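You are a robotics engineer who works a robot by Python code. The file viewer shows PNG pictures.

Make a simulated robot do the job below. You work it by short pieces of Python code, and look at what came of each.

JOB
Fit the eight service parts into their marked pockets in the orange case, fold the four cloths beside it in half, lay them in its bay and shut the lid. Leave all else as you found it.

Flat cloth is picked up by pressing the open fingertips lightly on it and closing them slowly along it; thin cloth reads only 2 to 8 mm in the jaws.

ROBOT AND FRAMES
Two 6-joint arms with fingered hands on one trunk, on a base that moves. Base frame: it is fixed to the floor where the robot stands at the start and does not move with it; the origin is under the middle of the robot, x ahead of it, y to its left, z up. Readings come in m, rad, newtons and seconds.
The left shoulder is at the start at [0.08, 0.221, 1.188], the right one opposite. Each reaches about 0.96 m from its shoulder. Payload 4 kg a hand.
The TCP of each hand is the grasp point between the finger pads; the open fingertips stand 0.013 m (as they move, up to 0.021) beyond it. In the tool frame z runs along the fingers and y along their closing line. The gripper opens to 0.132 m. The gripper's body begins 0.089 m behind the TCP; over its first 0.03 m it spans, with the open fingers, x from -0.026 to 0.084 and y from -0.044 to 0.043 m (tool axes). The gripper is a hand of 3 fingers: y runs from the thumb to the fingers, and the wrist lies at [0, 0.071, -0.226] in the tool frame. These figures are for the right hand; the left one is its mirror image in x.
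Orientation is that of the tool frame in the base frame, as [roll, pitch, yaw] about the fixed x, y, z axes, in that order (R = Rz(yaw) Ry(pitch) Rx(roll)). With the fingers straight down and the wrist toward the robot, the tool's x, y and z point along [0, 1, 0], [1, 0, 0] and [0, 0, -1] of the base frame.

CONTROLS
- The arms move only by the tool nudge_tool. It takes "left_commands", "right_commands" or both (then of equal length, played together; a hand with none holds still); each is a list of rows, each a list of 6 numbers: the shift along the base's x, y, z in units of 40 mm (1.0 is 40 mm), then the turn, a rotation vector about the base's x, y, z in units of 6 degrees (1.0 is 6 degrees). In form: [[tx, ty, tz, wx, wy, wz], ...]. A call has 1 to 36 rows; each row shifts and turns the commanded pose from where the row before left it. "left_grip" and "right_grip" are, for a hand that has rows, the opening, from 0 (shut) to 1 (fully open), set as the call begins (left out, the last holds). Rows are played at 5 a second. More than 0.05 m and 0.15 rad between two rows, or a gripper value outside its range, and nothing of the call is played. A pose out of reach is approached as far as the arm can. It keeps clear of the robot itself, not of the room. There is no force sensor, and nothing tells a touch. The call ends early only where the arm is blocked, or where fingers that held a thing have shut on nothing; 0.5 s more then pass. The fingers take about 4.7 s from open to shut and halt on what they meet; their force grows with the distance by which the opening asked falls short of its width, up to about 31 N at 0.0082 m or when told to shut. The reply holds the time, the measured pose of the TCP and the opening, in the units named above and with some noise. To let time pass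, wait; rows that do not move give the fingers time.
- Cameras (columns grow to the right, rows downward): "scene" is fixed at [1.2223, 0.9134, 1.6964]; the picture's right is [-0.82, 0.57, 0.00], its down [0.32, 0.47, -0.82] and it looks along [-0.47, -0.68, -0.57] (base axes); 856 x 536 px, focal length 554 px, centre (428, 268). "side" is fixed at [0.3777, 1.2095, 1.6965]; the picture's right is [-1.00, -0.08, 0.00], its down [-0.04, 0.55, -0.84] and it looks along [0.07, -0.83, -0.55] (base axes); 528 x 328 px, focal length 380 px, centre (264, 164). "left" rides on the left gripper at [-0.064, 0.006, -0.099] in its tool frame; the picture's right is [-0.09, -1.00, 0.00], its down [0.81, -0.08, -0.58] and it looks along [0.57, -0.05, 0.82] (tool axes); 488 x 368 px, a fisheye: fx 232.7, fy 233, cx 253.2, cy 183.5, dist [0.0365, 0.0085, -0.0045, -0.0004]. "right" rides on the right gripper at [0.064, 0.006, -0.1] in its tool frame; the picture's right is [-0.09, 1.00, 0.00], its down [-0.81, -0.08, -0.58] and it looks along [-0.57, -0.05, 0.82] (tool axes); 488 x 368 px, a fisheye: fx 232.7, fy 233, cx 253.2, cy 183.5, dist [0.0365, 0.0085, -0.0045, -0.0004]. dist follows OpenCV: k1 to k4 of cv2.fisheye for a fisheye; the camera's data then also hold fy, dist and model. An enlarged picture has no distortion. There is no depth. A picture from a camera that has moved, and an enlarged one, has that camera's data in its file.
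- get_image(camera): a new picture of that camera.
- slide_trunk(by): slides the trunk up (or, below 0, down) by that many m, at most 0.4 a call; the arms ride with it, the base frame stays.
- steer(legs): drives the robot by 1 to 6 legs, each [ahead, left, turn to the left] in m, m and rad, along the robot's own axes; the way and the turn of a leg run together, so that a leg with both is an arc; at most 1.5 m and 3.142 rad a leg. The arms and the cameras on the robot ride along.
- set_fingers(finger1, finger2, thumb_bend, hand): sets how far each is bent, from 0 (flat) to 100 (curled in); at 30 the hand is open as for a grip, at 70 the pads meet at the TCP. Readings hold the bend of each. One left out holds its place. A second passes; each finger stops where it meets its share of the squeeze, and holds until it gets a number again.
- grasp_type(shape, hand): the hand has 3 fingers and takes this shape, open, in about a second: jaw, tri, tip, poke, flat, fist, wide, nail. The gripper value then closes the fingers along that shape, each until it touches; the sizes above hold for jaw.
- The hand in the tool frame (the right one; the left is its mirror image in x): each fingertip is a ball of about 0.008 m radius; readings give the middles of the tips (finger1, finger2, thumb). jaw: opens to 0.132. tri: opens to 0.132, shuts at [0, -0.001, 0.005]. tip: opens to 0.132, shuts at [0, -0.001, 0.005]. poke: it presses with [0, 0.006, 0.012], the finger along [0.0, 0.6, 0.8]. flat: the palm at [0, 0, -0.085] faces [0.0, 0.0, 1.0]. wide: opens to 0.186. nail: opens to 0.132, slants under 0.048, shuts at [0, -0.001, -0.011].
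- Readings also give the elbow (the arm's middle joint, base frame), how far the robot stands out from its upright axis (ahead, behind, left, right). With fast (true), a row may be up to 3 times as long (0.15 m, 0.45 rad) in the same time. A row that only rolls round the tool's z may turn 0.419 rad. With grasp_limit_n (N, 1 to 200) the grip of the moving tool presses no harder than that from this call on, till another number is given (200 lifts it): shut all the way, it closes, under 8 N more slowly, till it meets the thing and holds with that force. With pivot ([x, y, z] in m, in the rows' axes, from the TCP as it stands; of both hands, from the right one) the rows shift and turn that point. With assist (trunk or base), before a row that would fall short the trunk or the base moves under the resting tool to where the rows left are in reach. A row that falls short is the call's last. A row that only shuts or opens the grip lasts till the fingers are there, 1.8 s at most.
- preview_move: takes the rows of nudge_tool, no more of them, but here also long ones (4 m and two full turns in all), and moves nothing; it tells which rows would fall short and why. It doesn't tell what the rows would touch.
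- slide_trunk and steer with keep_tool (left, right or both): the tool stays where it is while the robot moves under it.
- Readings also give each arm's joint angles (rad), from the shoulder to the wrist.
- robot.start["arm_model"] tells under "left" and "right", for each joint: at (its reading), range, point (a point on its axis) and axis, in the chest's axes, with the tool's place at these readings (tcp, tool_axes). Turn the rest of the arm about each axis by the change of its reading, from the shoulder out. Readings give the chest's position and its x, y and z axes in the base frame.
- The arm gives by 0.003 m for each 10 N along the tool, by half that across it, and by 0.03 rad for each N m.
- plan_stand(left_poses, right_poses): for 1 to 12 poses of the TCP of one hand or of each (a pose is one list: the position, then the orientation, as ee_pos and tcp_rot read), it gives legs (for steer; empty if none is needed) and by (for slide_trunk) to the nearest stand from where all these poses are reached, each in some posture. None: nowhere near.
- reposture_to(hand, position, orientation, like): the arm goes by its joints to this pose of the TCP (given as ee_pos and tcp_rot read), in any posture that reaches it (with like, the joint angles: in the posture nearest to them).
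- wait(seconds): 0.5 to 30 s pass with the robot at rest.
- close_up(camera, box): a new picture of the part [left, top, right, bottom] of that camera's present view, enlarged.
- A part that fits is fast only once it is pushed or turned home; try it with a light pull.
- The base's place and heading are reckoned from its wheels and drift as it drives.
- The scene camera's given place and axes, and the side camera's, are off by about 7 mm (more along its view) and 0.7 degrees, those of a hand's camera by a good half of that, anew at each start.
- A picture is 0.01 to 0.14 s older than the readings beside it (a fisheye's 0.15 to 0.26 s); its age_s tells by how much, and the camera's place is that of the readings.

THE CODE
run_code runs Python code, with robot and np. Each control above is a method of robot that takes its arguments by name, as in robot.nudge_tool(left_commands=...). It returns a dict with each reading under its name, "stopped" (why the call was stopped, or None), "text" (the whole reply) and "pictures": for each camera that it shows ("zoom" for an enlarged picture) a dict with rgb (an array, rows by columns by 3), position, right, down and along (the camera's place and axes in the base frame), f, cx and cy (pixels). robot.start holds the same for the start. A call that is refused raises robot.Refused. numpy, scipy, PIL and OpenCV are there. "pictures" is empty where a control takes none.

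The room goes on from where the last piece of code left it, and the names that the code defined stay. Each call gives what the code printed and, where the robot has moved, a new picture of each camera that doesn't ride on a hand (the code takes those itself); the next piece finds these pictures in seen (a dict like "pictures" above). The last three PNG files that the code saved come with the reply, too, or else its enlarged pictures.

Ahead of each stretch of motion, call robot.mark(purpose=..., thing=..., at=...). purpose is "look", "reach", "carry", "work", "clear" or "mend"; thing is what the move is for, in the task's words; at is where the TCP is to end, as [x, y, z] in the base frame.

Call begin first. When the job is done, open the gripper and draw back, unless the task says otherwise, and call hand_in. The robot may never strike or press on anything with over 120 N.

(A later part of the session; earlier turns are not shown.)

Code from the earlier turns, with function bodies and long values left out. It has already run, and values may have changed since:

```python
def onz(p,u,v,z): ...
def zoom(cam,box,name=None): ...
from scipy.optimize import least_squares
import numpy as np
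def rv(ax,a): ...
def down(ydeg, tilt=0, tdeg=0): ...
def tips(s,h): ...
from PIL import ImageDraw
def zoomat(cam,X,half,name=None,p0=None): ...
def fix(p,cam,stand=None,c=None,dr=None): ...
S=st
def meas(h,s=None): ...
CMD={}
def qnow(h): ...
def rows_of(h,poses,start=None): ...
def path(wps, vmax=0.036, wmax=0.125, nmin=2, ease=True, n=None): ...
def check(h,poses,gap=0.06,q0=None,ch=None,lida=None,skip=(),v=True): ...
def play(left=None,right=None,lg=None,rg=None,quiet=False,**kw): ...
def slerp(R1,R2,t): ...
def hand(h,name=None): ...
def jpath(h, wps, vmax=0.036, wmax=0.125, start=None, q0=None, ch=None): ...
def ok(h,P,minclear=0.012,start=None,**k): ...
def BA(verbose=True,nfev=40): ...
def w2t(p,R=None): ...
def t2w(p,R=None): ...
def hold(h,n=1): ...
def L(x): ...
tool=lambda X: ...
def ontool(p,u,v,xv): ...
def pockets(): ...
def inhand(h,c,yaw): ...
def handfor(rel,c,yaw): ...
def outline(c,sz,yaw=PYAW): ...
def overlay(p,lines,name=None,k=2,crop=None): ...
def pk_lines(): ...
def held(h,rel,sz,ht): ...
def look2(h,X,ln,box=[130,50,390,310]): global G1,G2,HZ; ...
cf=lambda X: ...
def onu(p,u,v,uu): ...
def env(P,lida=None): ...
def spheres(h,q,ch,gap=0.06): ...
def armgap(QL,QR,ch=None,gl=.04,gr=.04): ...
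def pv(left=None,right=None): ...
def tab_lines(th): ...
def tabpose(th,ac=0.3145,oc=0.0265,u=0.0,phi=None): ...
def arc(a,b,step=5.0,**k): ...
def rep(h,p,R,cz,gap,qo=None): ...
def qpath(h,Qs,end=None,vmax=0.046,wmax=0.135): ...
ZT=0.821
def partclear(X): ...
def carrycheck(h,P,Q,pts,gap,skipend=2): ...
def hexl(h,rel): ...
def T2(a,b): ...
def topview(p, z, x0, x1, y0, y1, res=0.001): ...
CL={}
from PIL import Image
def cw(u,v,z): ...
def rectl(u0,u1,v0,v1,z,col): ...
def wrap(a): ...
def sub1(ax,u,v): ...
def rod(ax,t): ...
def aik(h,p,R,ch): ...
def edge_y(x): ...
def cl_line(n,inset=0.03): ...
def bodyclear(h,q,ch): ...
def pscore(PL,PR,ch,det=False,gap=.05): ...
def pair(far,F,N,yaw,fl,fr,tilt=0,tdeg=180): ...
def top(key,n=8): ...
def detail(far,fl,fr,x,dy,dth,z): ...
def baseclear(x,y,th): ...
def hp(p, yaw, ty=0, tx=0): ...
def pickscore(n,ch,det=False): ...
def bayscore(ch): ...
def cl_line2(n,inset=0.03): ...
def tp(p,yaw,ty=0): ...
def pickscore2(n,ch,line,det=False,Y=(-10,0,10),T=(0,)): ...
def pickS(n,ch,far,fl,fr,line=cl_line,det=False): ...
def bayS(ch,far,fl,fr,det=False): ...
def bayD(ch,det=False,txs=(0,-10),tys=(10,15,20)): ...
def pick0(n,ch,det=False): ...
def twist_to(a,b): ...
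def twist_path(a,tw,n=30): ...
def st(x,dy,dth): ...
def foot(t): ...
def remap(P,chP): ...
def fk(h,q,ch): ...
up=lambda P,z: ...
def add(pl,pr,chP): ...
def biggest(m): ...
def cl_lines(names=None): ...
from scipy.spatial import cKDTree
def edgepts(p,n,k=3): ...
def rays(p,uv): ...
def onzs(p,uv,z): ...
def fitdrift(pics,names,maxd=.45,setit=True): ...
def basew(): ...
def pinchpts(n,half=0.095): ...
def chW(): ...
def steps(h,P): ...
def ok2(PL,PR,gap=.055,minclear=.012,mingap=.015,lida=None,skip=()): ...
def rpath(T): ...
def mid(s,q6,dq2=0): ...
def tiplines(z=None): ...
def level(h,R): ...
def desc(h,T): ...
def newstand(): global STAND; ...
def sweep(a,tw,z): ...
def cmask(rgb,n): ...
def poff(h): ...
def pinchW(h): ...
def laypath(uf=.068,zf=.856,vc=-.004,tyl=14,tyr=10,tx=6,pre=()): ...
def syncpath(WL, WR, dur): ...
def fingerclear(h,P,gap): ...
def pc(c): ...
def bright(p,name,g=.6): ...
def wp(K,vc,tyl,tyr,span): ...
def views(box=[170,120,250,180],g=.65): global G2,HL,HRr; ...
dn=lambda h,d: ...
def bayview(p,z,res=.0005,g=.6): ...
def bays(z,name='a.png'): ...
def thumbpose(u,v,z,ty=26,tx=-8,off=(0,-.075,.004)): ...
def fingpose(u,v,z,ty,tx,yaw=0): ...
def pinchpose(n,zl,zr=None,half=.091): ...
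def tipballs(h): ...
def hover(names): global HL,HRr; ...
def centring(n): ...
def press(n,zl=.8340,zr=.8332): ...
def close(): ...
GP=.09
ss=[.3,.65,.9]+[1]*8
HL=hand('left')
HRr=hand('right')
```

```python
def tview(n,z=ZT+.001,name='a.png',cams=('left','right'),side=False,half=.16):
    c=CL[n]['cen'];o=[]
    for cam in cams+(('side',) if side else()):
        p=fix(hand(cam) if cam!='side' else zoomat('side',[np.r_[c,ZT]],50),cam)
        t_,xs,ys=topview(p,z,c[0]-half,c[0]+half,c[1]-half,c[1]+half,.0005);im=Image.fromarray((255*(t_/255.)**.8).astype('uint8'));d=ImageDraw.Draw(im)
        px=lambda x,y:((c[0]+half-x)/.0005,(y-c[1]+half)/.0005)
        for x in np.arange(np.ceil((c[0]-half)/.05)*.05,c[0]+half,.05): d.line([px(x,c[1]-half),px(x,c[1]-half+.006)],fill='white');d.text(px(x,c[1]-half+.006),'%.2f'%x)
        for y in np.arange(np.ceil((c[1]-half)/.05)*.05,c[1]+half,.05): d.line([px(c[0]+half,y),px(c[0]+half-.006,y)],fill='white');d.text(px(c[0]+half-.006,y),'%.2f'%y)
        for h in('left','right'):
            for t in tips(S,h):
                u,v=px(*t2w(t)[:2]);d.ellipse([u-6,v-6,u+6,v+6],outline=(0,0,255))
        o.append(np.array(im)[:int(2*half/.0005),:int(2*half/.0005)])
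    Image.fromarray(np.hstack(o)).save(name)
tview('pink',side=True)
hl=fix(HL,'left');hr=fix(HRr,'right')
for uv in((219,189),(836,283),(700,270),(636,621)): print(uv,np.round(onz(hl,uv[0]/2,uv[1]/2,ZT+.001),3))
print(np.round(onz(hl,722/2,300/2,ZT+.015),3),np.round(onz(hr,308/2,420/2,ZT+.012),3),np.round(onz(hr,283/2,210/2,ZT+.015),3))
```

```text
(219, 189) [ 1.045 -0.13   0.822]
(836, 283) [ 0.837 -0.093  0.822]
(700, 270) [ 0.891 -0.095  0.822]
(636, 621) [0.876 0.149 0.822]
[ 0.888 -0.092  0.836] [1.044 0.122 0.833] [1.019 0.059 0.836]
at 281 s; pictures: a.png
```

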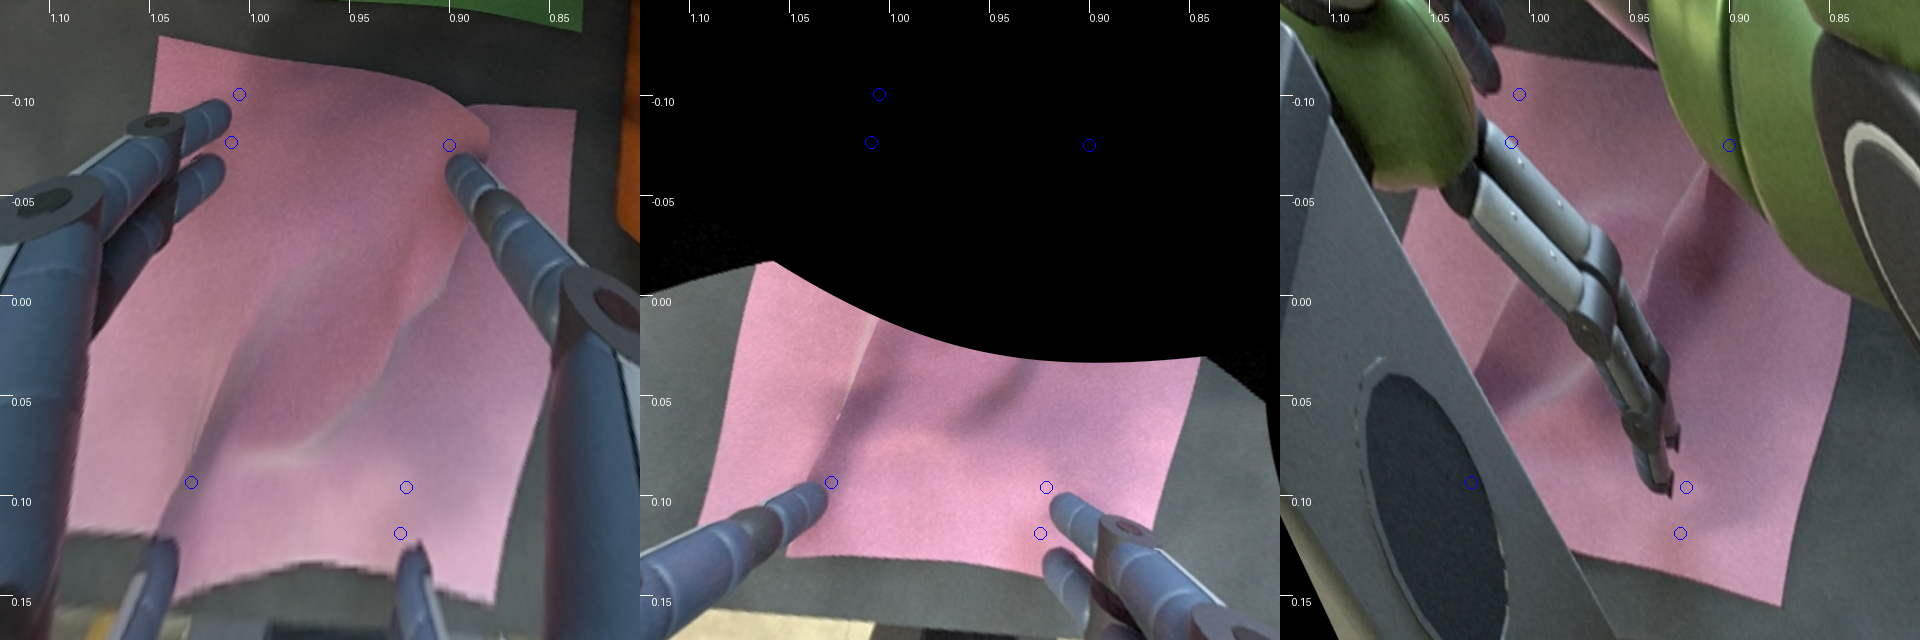

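```python
def fpose(h,shift,ztip,tilt):
    p,R=B0[h];off=np.array([0,.053,.0055]);X=p+R@off+shift;X[2]=ztip
    y=R[:,1];R2=down(np.degrees(np.arctan2(y[1],y[0])))@rv([1,0,0],np.radians(tilt));return X-R2@off,R2
B0=dict(CMD);sh={'left':np.array([.033,.004,0]),'right':np.array([-.019,.004,0])};zt={'left':.8290,'right':.8284};P={}
for h in sh:
    P[h]=[fpose(h,0*sh[h],z,t) for z,t in((.841,4),(.835,8),(.831,11),(zt[h],11),(zt[h],11))]
    P[h]+=[fpose(h,s*sh[h],zt[h],11) for s in(.1,.28,.48,.68,.86,1,1)]
    P[h]+=[fpose(h,sh[h]*s,z,t) for s,z,t in((1,.833,11),(.95,.842,9),(.7,.848,5),(.35,.849,2),(.1,.848,0),(0,.847,0),(0,.847,0),(0,.847,0))]
print(np.round(P['left'][4][0]+P['left'][4][1]@[0,-.054,.004],3))
ok2(P['left'],P['right'],gap=GP)
robot.mark(purpose='mend',thing='pink cloth',at=L(P['left'][11][0]))
play(P['left'],P['right'])
HL=hand('left');HRr=hand('right')
overlay(fix(HL,'left'),cl_lines(['pink'])+tiplines(),'b.png');overlay(fix(HRr,'right'),cl_lines(['pink'])+tiplines(),'c.png');tview('pink',side=True)
```

```text
[ 0.912 -0.068  0.851]
left 20 rows; ik err 0.0001; max dq 0.12; margin 0.42 j6 @12 {} end q [-0.18 -0.24  0.    1.91  0.67 -1.48  1.84]
right 20 rows; ik err 0.0001; max dq 0.12; margin 0.51 j7 @17 {} end q [-1.09 -0.33  0.    1.99  0.4  -1.07  2.49]
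arm gap (0.046, 'palm', 'cam', 16) body 0.055 steps [0.012 0.108] [0.007 0.084]
t 284.7 left [ 0.9624 -0.0761  0.852 ] err mm [-0.8 -0.3 -0.5] deg [-0.03 -0.2   0.13] gap 0.089 q [-0.19  -0.243  0.     1.916  0.668 -1.477  1.85 ] chest z 1.4536
t 284.7 right [0.9859 0.1046 0.8526] err mm [-0.6 -0.1  0.1] deg [ 0.07 -0.33  0.05] gap 0.0904 q [-1.096 -0.339  0.     1.993  0.403 -1.068  2.494] chest z 1.4536
at 285 s; pictures: scene, side, b.png, c.png, a.png
```

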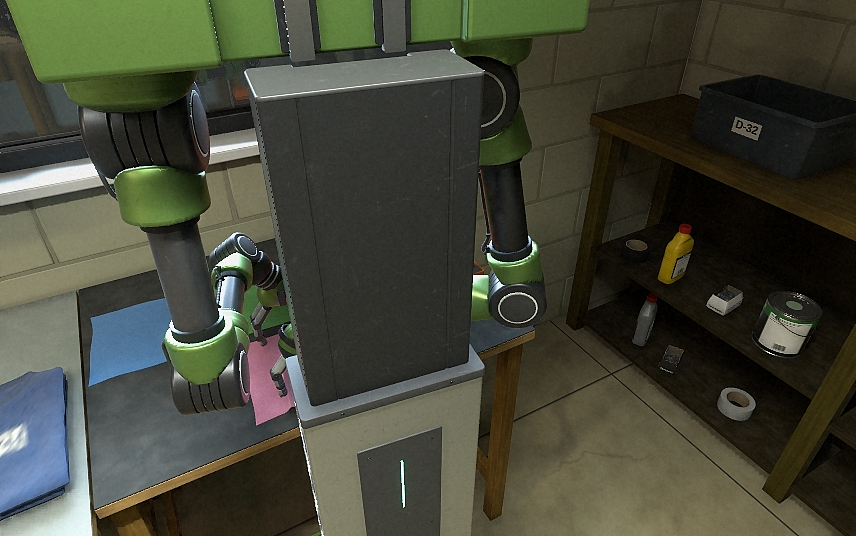

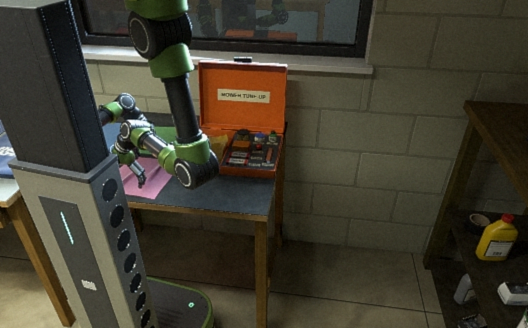

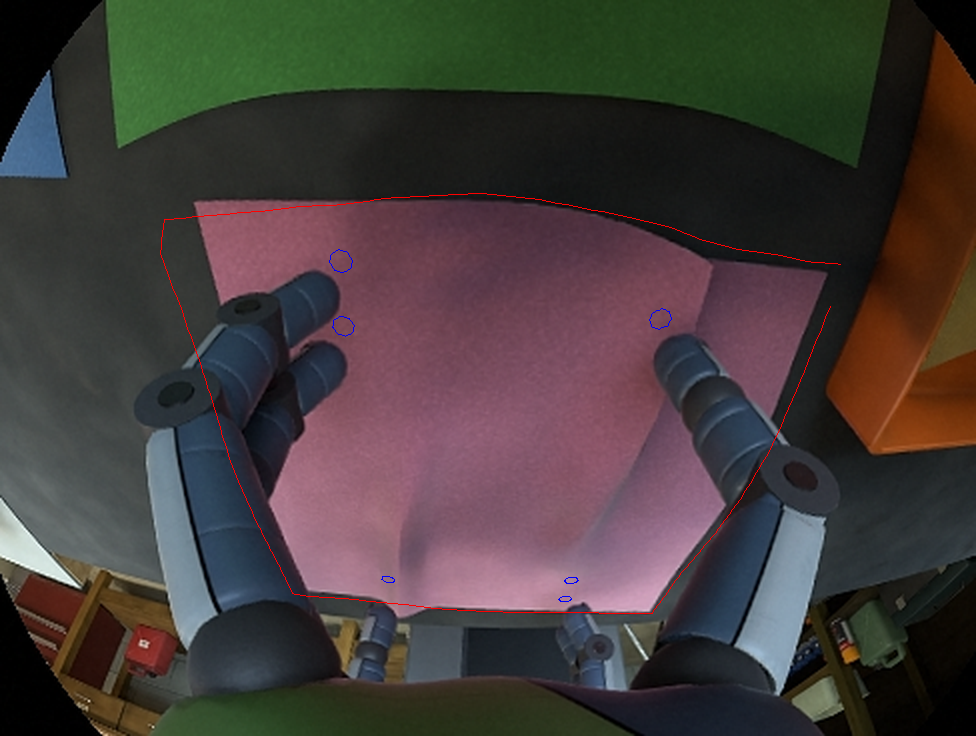

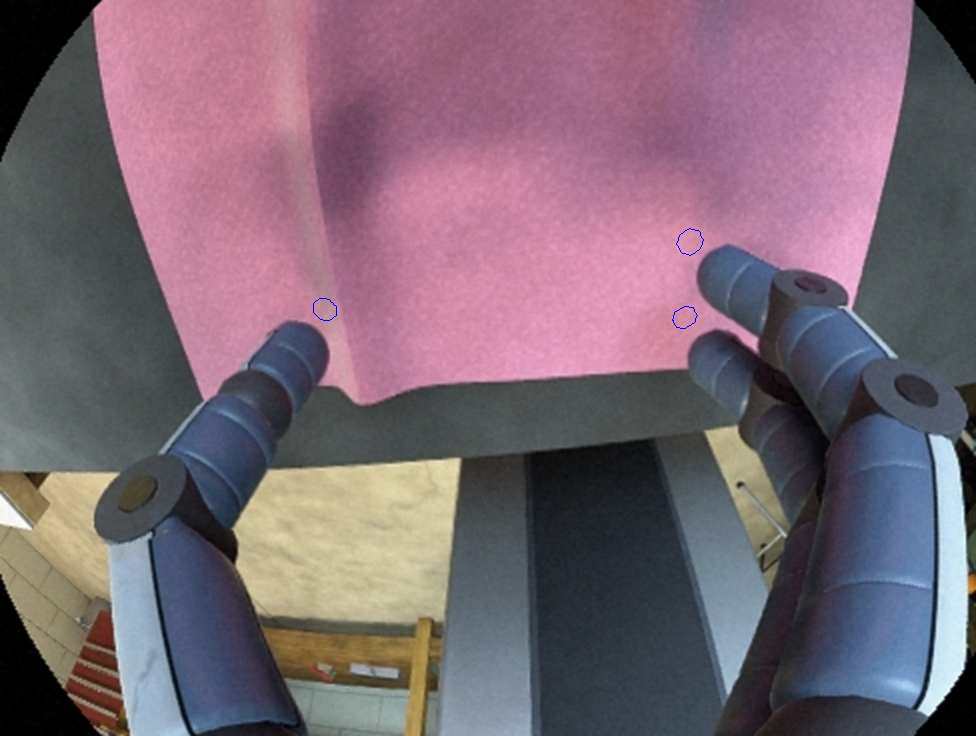

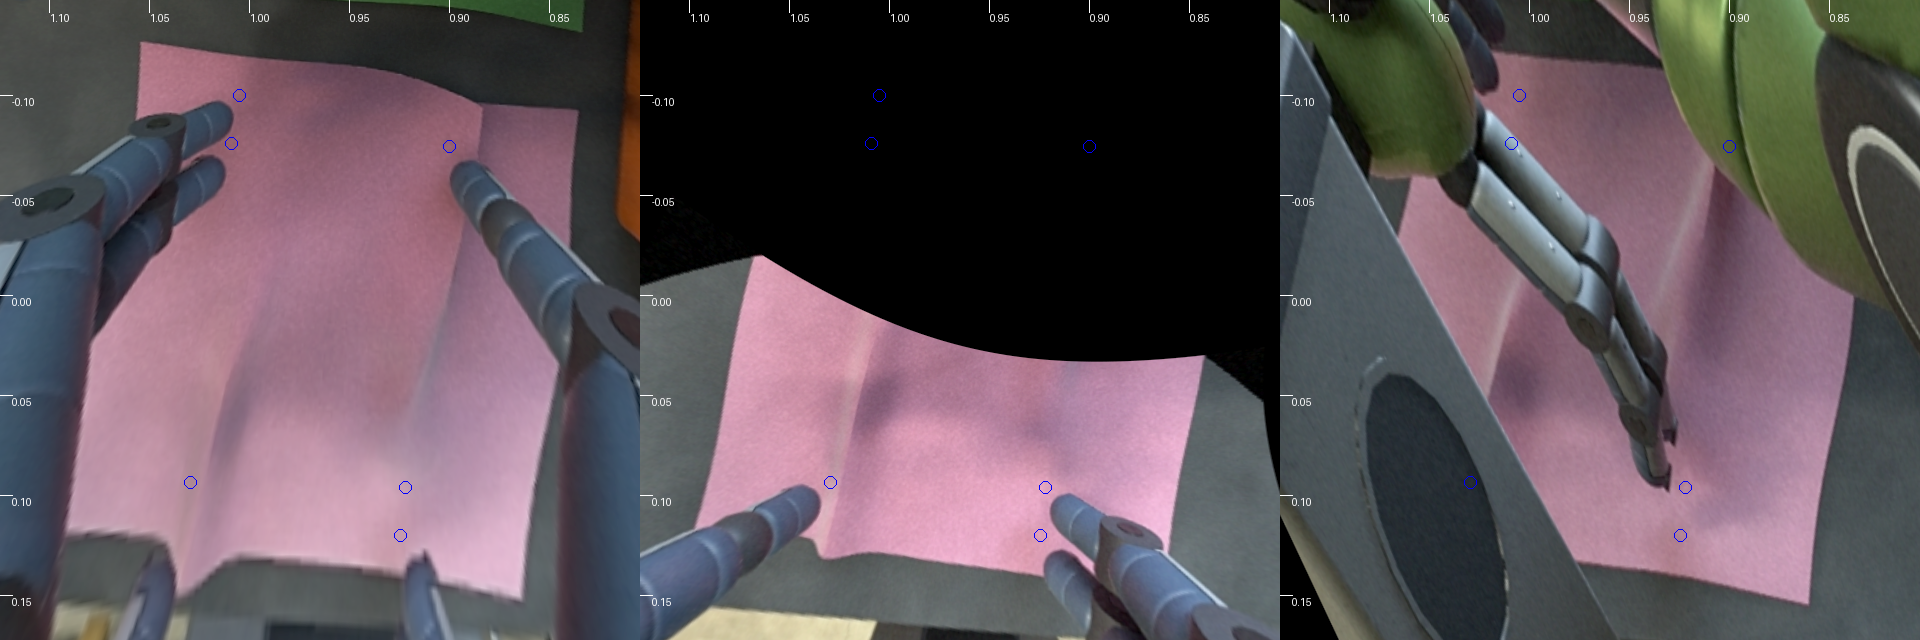

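```python
def flatpose(h,xy,z,yaw,lv): return w2t(np.r_[xy,z],down(yaw+(180 if h=='right' else 0))@rv([1,0,0],-lv))
TG={'left':([.912,-.076],.8336,-8.),'right':([1.017,.095],.8328,-8.)};P={}
for h,(xy,z,yw) in TG.items():
    T=flatpose(h,xy,z,yw,.012);m=((CMD[h][0]+T[0])/2*[1,1,0]+[0,0,.866],T[1])
    P[h]=path([CMD[h],m,up(T,.024),up(T,.004)],n=8)+[up(T,.001),T,T]
ok2(P['left'],P['right'],gap=GP)
robot.mark(purpose='mend',thing='pink cloth',at=L(P['left'][-1][0]))
play(P['left'],P['right'])
for h in P: print(np.round(tips(S,h)[:,2],4))
P={h:[flatpose(h,xy,z,yw,lv) for lv in np.linspace(.011,.008,7)] for h,(xy,z,yw) in TG.items()}
play(P['left'],P['right'],lg=.122/.132,rg=.106/.132)
for h in P: print(np.round(tips(S,h)[:,2],4))
tview('pink',side=True);bright(hand('left'),'b.png',.8);bright(hand('right'),'c.png',.9)
```

```text
left 11 rows; ik err 0.0000; max dq 0.04; margin 0.52 j6 @1 {} end q [-0.33 -0.19  0.    1.82  0.64 -1.36  1.93]
right 11 rows; ik err 0.0001; max dq 0.03; margin 0.40 j7 @4 {} end q [-1.17 -0.23  0.    1.85  0.35 -1.02  2.57]
arm gap (-0.002, 'fore', 'flange', 4) body 0.077 steps [0.011 0.005] [0.01  0.005]
Traceback (most recent call last):
  File "code148", line 6, in <module>
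    ok2(P['left'],P['right'],gap=GP)
    ~~~^^^^^^^^^^^^^^^^^^^^^^^^^^^^^
  File "code107", line 21, in ok2
    assert c>minclear and g[0]>mingap and b>.02
           ^^^^^^^^^^^^^^^^^^^^^^^^^^^^^^^^^^^^
AssertionError
at 285 s; pictures: scene, side
```

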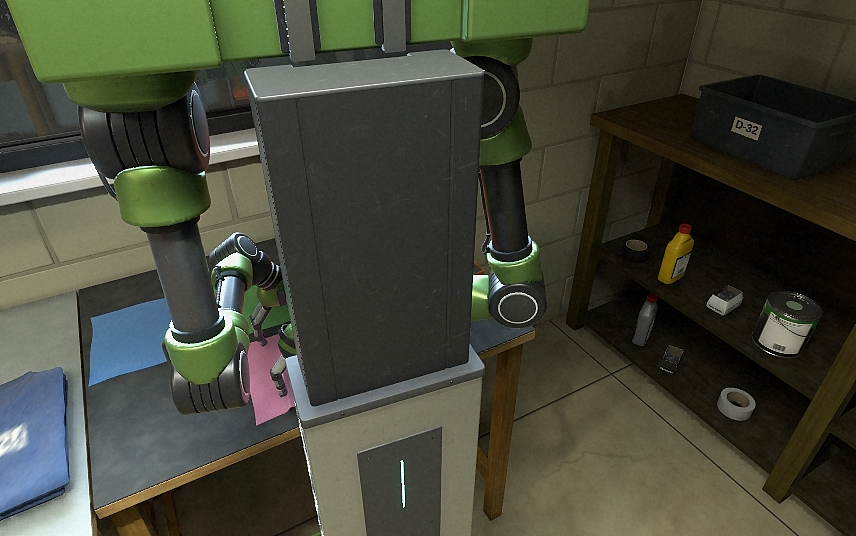

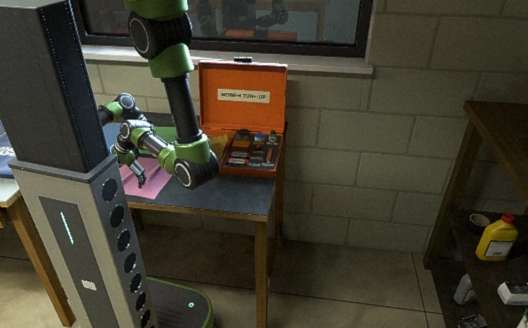

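```python
TG={'left':([.919,-.080],.8336,-8.),'right':([1.003,.100],.8328,-8.)};P={}
for h,(xy,z,yw) in TG.items():
    T=flatpose(h,xy,z,yw,.010);m=((CMD[h][0]+T[0])/2*[1,1,0]+[0,0,.864],T[1])
    P[h]=path([CMD[h],m,up(T,.024),up(T,.004)],n=8)+[up(T,.001),T,T]
ok2(P['left'],P['right'],gap=.114,mingap=.008)
robot.mark(purpose='mend',thing='pink cloth',at=L(P['left'][-1][0]))
play(P['left'],P['right'],lg=.100/.132,rg=.114/.132)
for h in P: print(np.round(tips(S,h)[:,2],4))
P={h:[flatpose(h,xy,z,yw,lv) for lv in np.linspace(.009,.006,7)] for h,(xy,z,yw) in TG.items()}
play(P['left'],P['right'],lg=1,rg=.130/.132)
for h in P: print(np.round(tips(S,h)[:,2],4))
tview('pink',side=True);bright(hand('left'),'b.png',.8);bright(hand('right'),'c.png',.9)
```

```text
left 11 rows; ik err 0.0001; max dq 0.03; margin 0.52 j6 @1 {} end q [-0.3  -0.19  0.    1.82  0.65 -1.38  1.91]
right 11 rows; ik err 0.0001; max dq 0.03; margin 0.42 j7 @4 {} end q [-1.16 -0.27  0.    1.88  0.36 -1.02  2.55]
arm gap (0.016, 'fore', 'flange', 4) body 0.077 steps [0.009 0.004] [0.008 0.004]
t 287.1 left [ 0.9259 -0.075   0.8341] err mm [-0.6 -0.3  0.5] deg [-0.08  0.21 -0.15] gap 0.098 q [-0.304 -0.197  0.     1.826  0.646 -1.377  1.904] chest z 1.4537
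t 287.1 right [1.0121 0.1044 0.8334] err mm [-0.7  0.1  0.6] deg [-0.13 -0.12  0.34] gap 0.1145 q [-1.162 -0.276  0.     1.89   0.363 -1.014  2.55 ] chest z 1.4537
[0.8299 0.8293 0.83  ]
[0.828  0.8289 0.8285]
t 288.7 left [ 0.9254 -0.0751  0.8339] err mm [-1.1 -0.4  0.3] deg [-0.18 -0.01 -0.09] gap 0.1297 q [-0.304 -0.197  0.     1.826  0.648 -1.374  1.904] chest z 1.4536
t 288.7 right [1.0124 0.1038 0.8333] err mm [-0.4 -0.5  0.5] deg [-0.12 -0.01  0.23] gap 0.13 q [-1.161 -0.276  0.     1.89   0.363 -1.012  2.55 ] chest z 1.4536
[0.829  0.8295 0.8298]
[0.829  0.8286 0.8291]
at 289 s; pictures: scene, side, a.png, b.png, c.png
```

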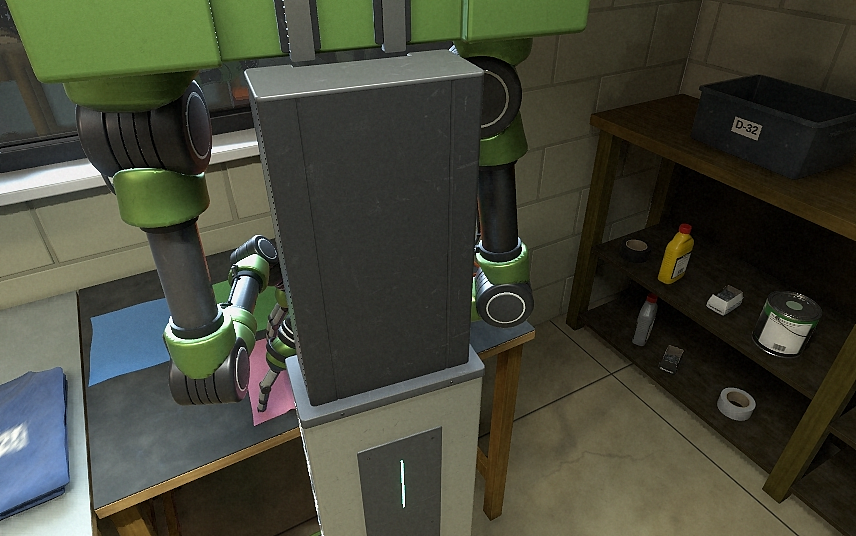

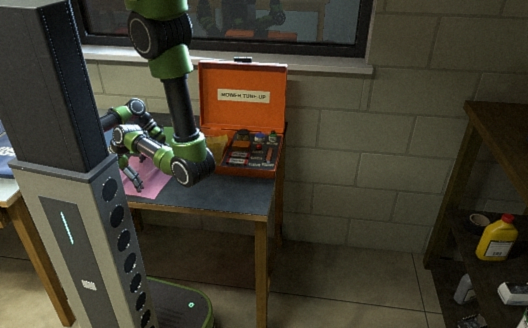

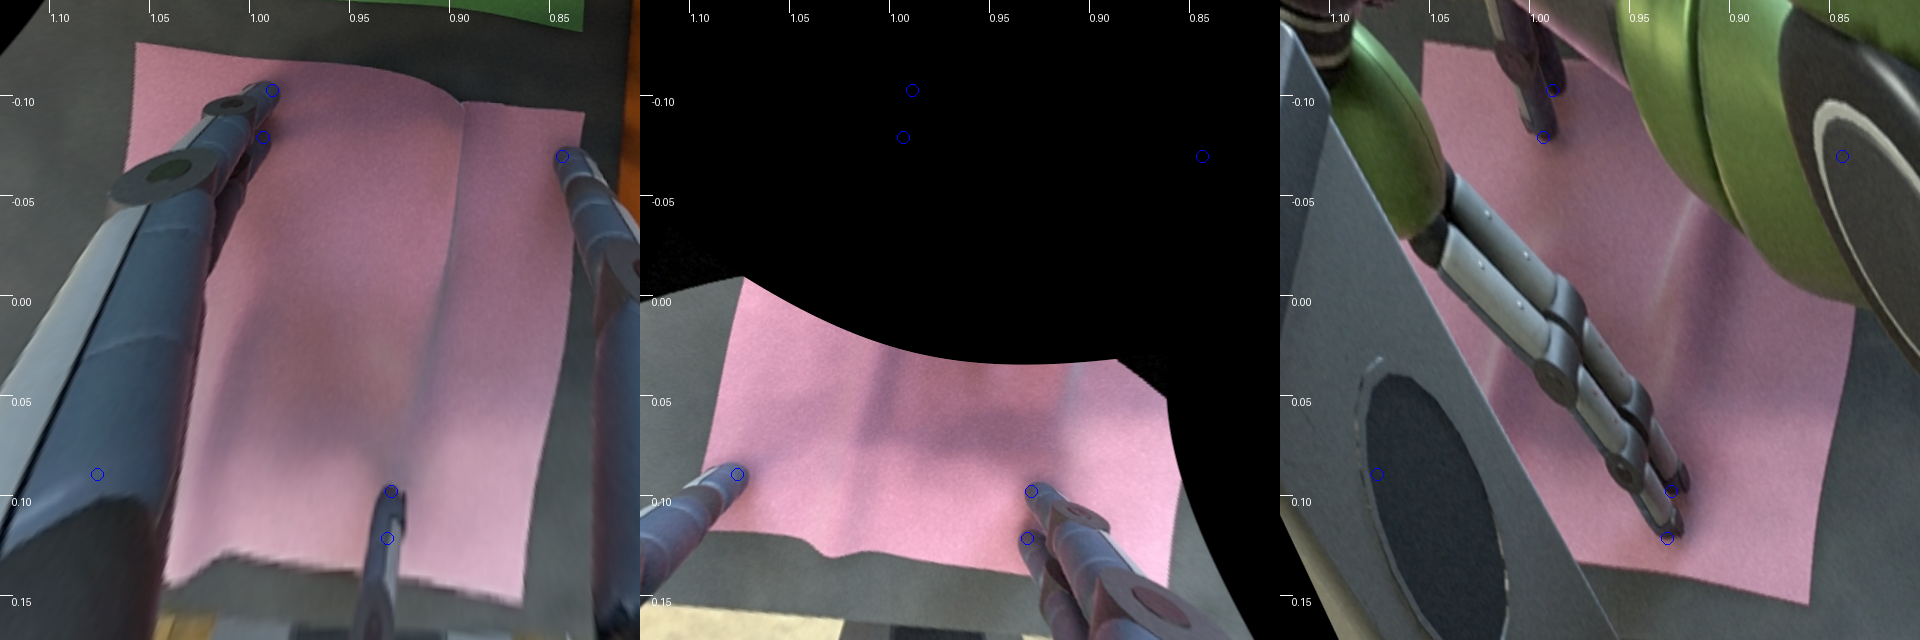

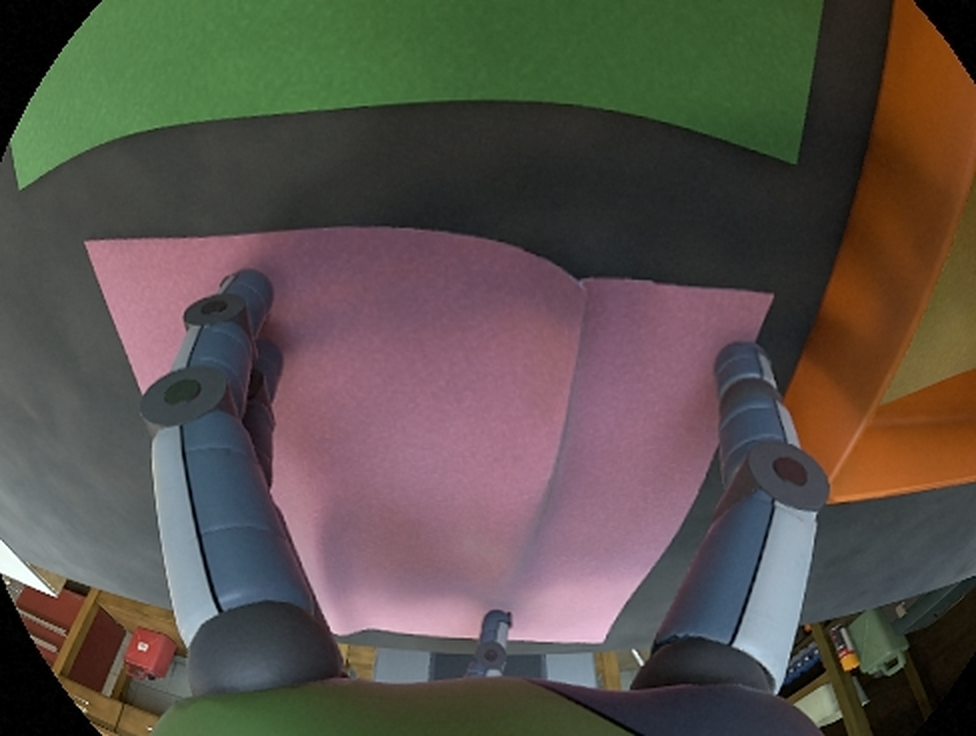

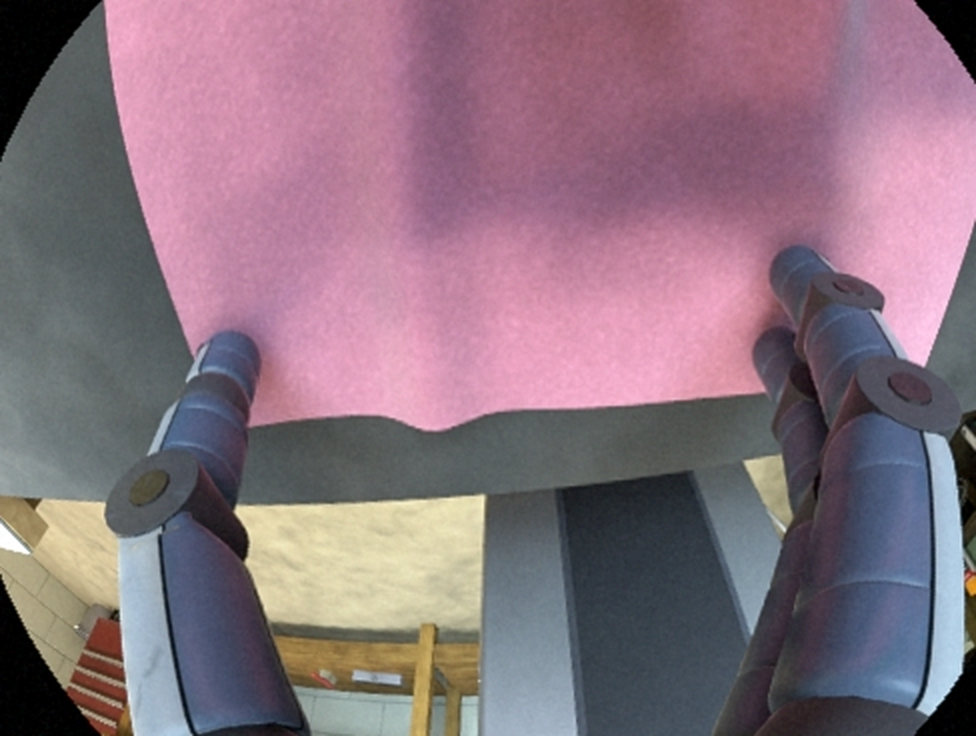

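```python
HL=hand('left');HRr=hand('right');n='pink'
def edgeW(p,cam,n):
    q=fix(p,cam);uv=edgepts(p,n);d=rays(q,uv);return onzs(q,uv[d[:,2]<-.25],ZT+.0005)[:,:2]
def localfit(n,X,x0,piv):
    T=cKDTree(CL[n]['P2'])
    f=lambda x:T.query((X-piv-x[:2])@rv([0,0,1],x[2])[:2,:2]+piv)[0]
    x=np.array(x0,float)
    for fs in(.005,.002,.001): x=least_squares(f,x,loss='cauchy',f_scale=fs,x_scale=.003).x
    e=f(x);print(np.round(x,4),(e<.002).sum(),len(e));return x
F,N,yw=pinchpts(n,.094)
XL=edgeW(HL,'left',n);XL=XL[((XL[:,0]>1.045)&(XL[:,1]<-.04))|((XL[:,0]>.94)&(XL[:,1]<-.109))]
xl=localfit(n,XL,[-.018,0,0],F[:2])
SZ=zoomat('side',[np.r_[CL[n]['cen'],ZT]],50);XS=edgeW(SZ,'side',n);XS=XS[((XS[:,0]<.88)&(XS[:,1]>.03))|((XS[:,0]<.975)&(XS[:,1]>.128))]
xs_=localfit(n,XS,[0,0,0],N[:2])
XR=edgeW(HRr,'right',n);XR=XR[((XR[:,0]<.87)&(XR[:,1]>.03))|((XR[:,0]<1.0)&(XR[:,0]>.94)&(XR[:,1]>.125))]
xr=localfit(n,XR,[0,0,0],N[:2])
print(F[:2]+xl[:2],N[:2]+xs_[:2],N[:2]+xr[:2],yw)
```

```text
[-0.0163  0.0039 -0.0606] 128 134
[ 0.0013 -0.0026  0.0038] 137 138
[ 0.0012 -0.0032 -0.0274] 74 78
[ 0.9369 -0.0795] [0.9801 0.1003] [0.98   0.0997] -7.809618861928826
at 289 s; pictures: 519_zoom.png
```

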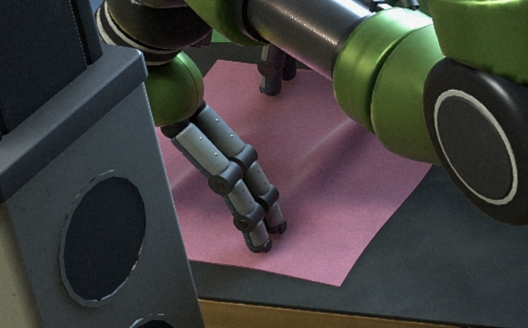

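```python
GP=.074
TR_=flatpose('right',[.980,.100],.8318,-8.3,.013)
PR=path([CMD['right'],up(CMD['right'],.014),up(TR_,.016),up(TR_,.003)],n=8)+[up(TR_,.0005),TR_,TR_]
c0=t2w(tips(S,'left')[2])
def lth(s,z,tilt):
    R=down(-8)@rv([1,0,0],-np.radians(tilt));X=c0+np.array([-.021,.003,0])*s;X[2]=z
    return w2t(X-R@np.array([0,-.074,.0042]),R)
PL=hold('left',7)+[lth(0,.8292,1),lth(0,.8284,1.8),lth(0,.828,2),lth(0,.828,2)]+[lth(s,.828,2) for s in(.1,.28,.48,.68,.86,1,1,1)]
PR+=PR[-1:]*(len(PL)-len(PR))
ok2(PL,PR,gap=.1,mingap=.006);print(fingerclear('left',PL,.132))
robot.mark(purpose='mend',thing='pink cloth',at=L(PL[-1][0]))
play(None,PR[:2],quiet=True);play(PL[2:],PR[2:],rg=GP/.132)
for h in P: print(np.round(tips(S,h)[:,2],4))
tview('pink',side=True);bright(hand('left'),'b.png',.8);bright(hand('right'),'c.png',.9)
```

```text
left 19 rows; ik err 0.0001; max dq 0.02; margin 0.63 j6 @9 {} end q [-0.39 -0.16  0.    1.8   0.6  -1.35  1.99]
right 19 rows; ik err 0.0001; max dq 0.02; margin 0.44 j7 @1 {} end q [-1.11 -0.32  0.    1.92  0.39 -1.02  2.5 ]
arm gap (0.016, 'fore', 'flange', 1) body 0.086 steps [0.004 0.014] [0.008 0.003]
(0.0021, 'outer', 16)
t 293.8 left [ 0.9039 -0.071   0.835 ] err mm [0.8 0.1 0.2] deg [0.18 0.4  0.02] gap 0.1316 q [-0.384 -0.168  0.     1.805  0.606 -1.346  1.986] chest z 1.4535
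t 293.8 right [0.9908 0.1042 0.834 ] err mm [ 1.  -0.4  2.2] deg [ 0.17 -0.05  0.01] gap 0.0743 q [-1.112 -0.319  0.     1.927  0.387 -1.03   2.506] chest z 1.4535
[0.8324 0.8322 0.828 ]
[0.8295 0.8299 0.8295]
at 294 s; pictures: scene, side, a.png, b.png, c.png
```

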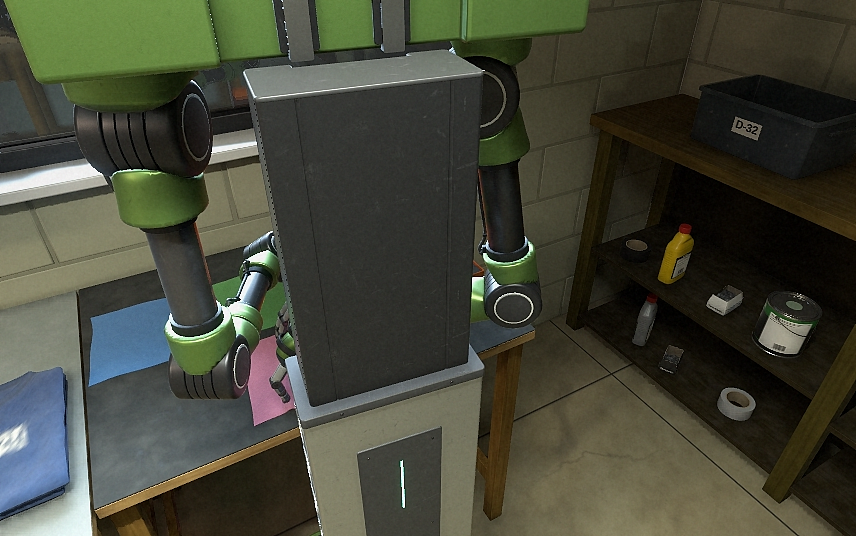

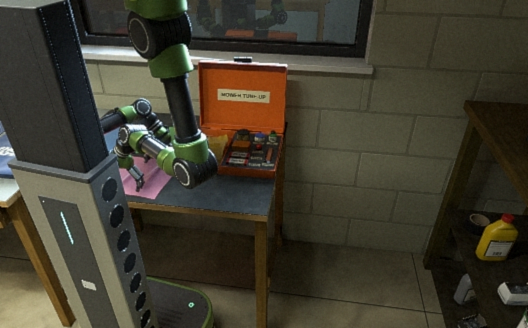

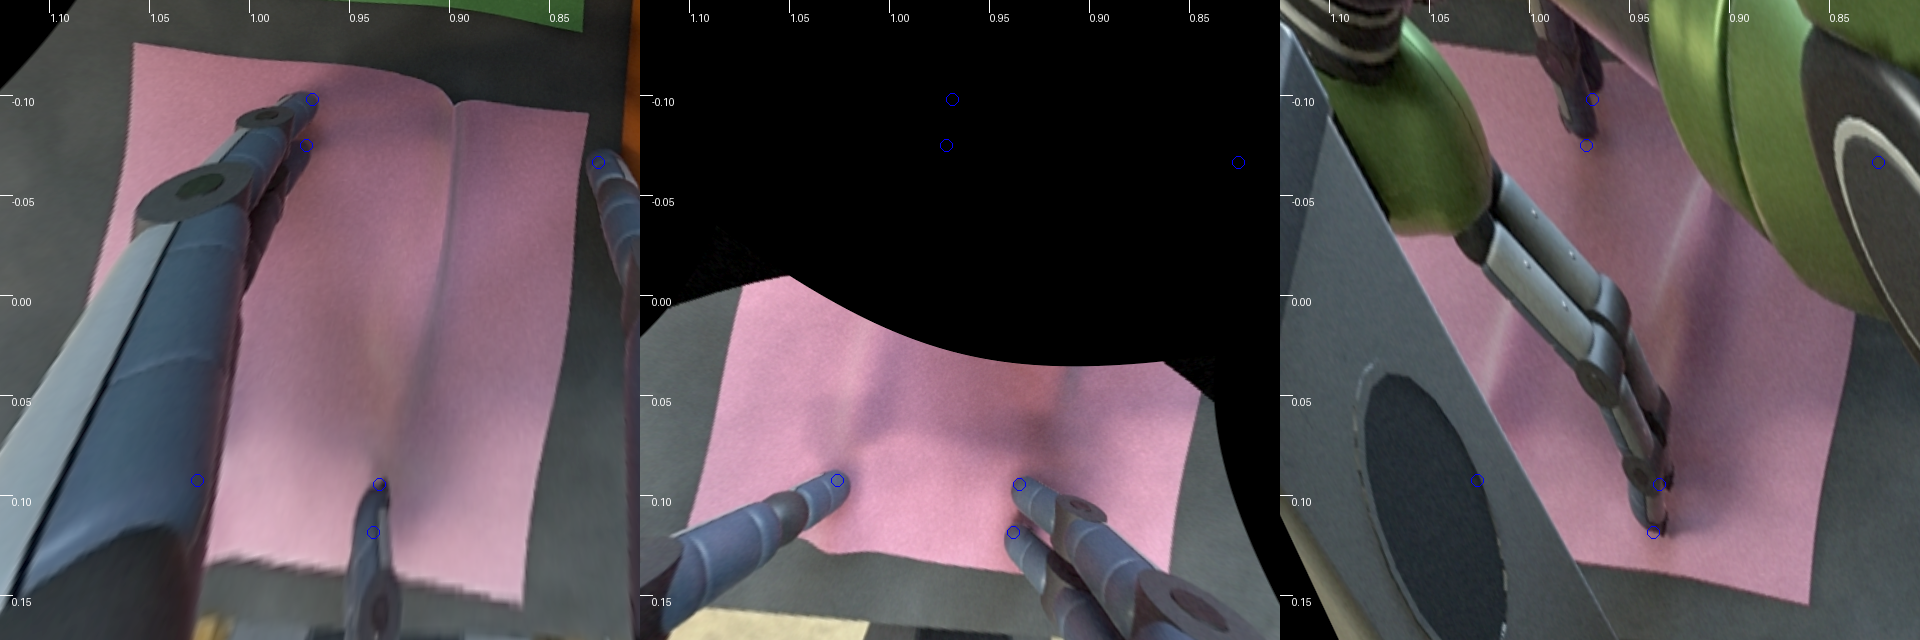

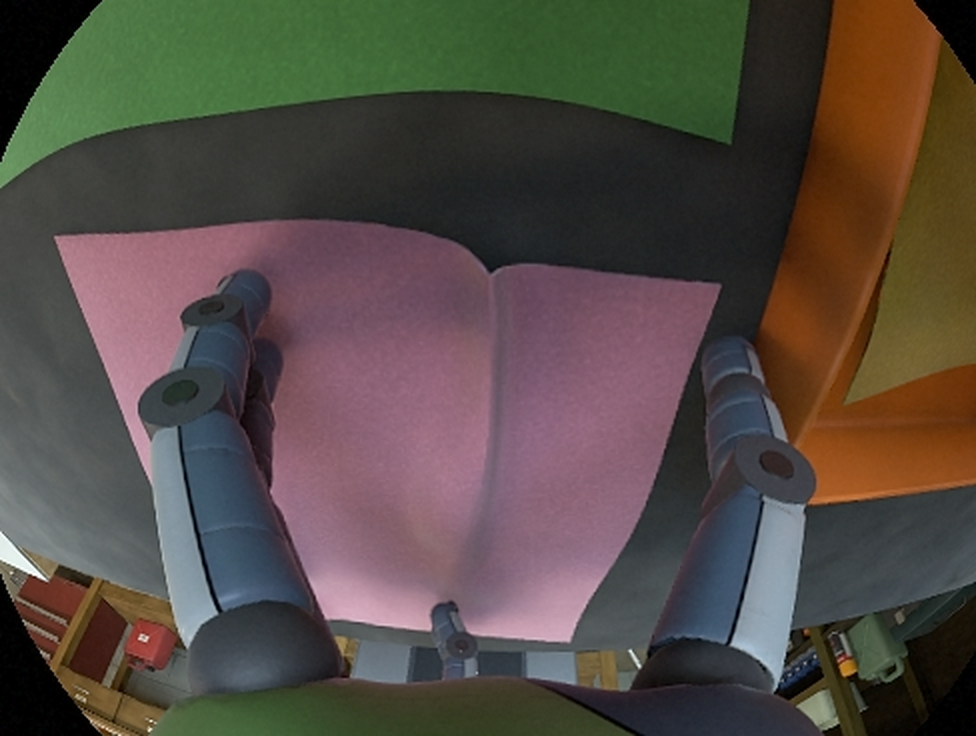

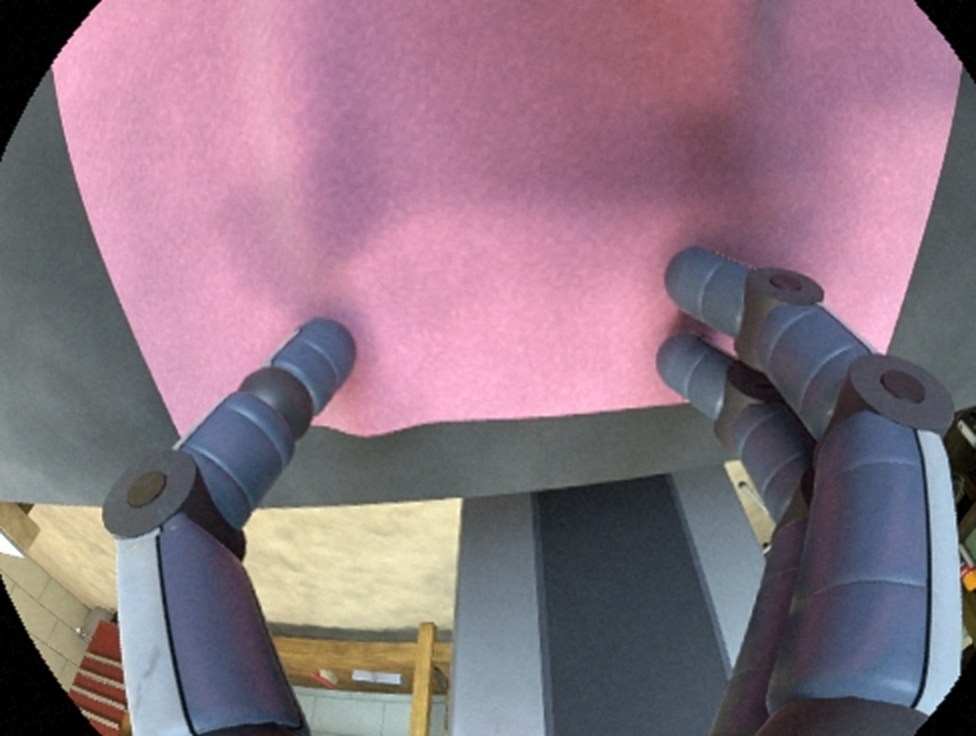

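```python
TL=flatpose('left',[.945,-.0805],.8328,-10,.014)
a=up(CMD['left'],.022);a=(a[0]+[.004,0,0],a[1])
PL=path([CMD['left'],a,(TL[0]+[-.008,0,.032],TL[1]),up(TL,.026)],n=9);PL+=[up(TL,z) for z in(.026,.026,.026,.026,.026,.021,.014,.008,.003,.0007,0,0)]
ok2(PL,hold('right',len(PL)),gap=.1,mingap=.006)
robot.mark(purpose='reach',thing='pink cloth',at=L(TL[0]))
play(PL[:2],quiet=True);play(PL[2:],lg=.056/.132)
for h in('left','right'): print(np.round(tips(S,h)[:,2],4))
tview('pink',side=True);bright(hand('left'),'b.png',.8)
```

```text
left 21 rows; ik err 0.0001; max dq 0.03; margin 0.50 j6 @7 {} end q [-0.23 -0.21  0.    1.84  0.66 -1.44  1.82]
right 21 rows; ik err 0.0000; max dq 0.01; margin 0.50 j7 @0 {} end q [-1.11 -0.32  0.    1.92  0.39 -1.02  2.5 ]
arm gap (0.028, 'fore', 'flange', 0) body 0.081 steps [0.009 0.012] [0. 0.]
t 299.3 left [ 0.9519 -0.0762  0.8354] err mm [-0.6 -0.7  2.6] deg [-0.03  0.44 -0.1 ] gap 0.0545 q [-0.223 -0.22   0.     1.85   0.667 -1.447  1.815] chest z 1.4536
[0.8308 0.8309 0.8309]
[0.8293 0.8285 0.8292]
at 299 s; pictures: scene, side, a.png, b.png
```

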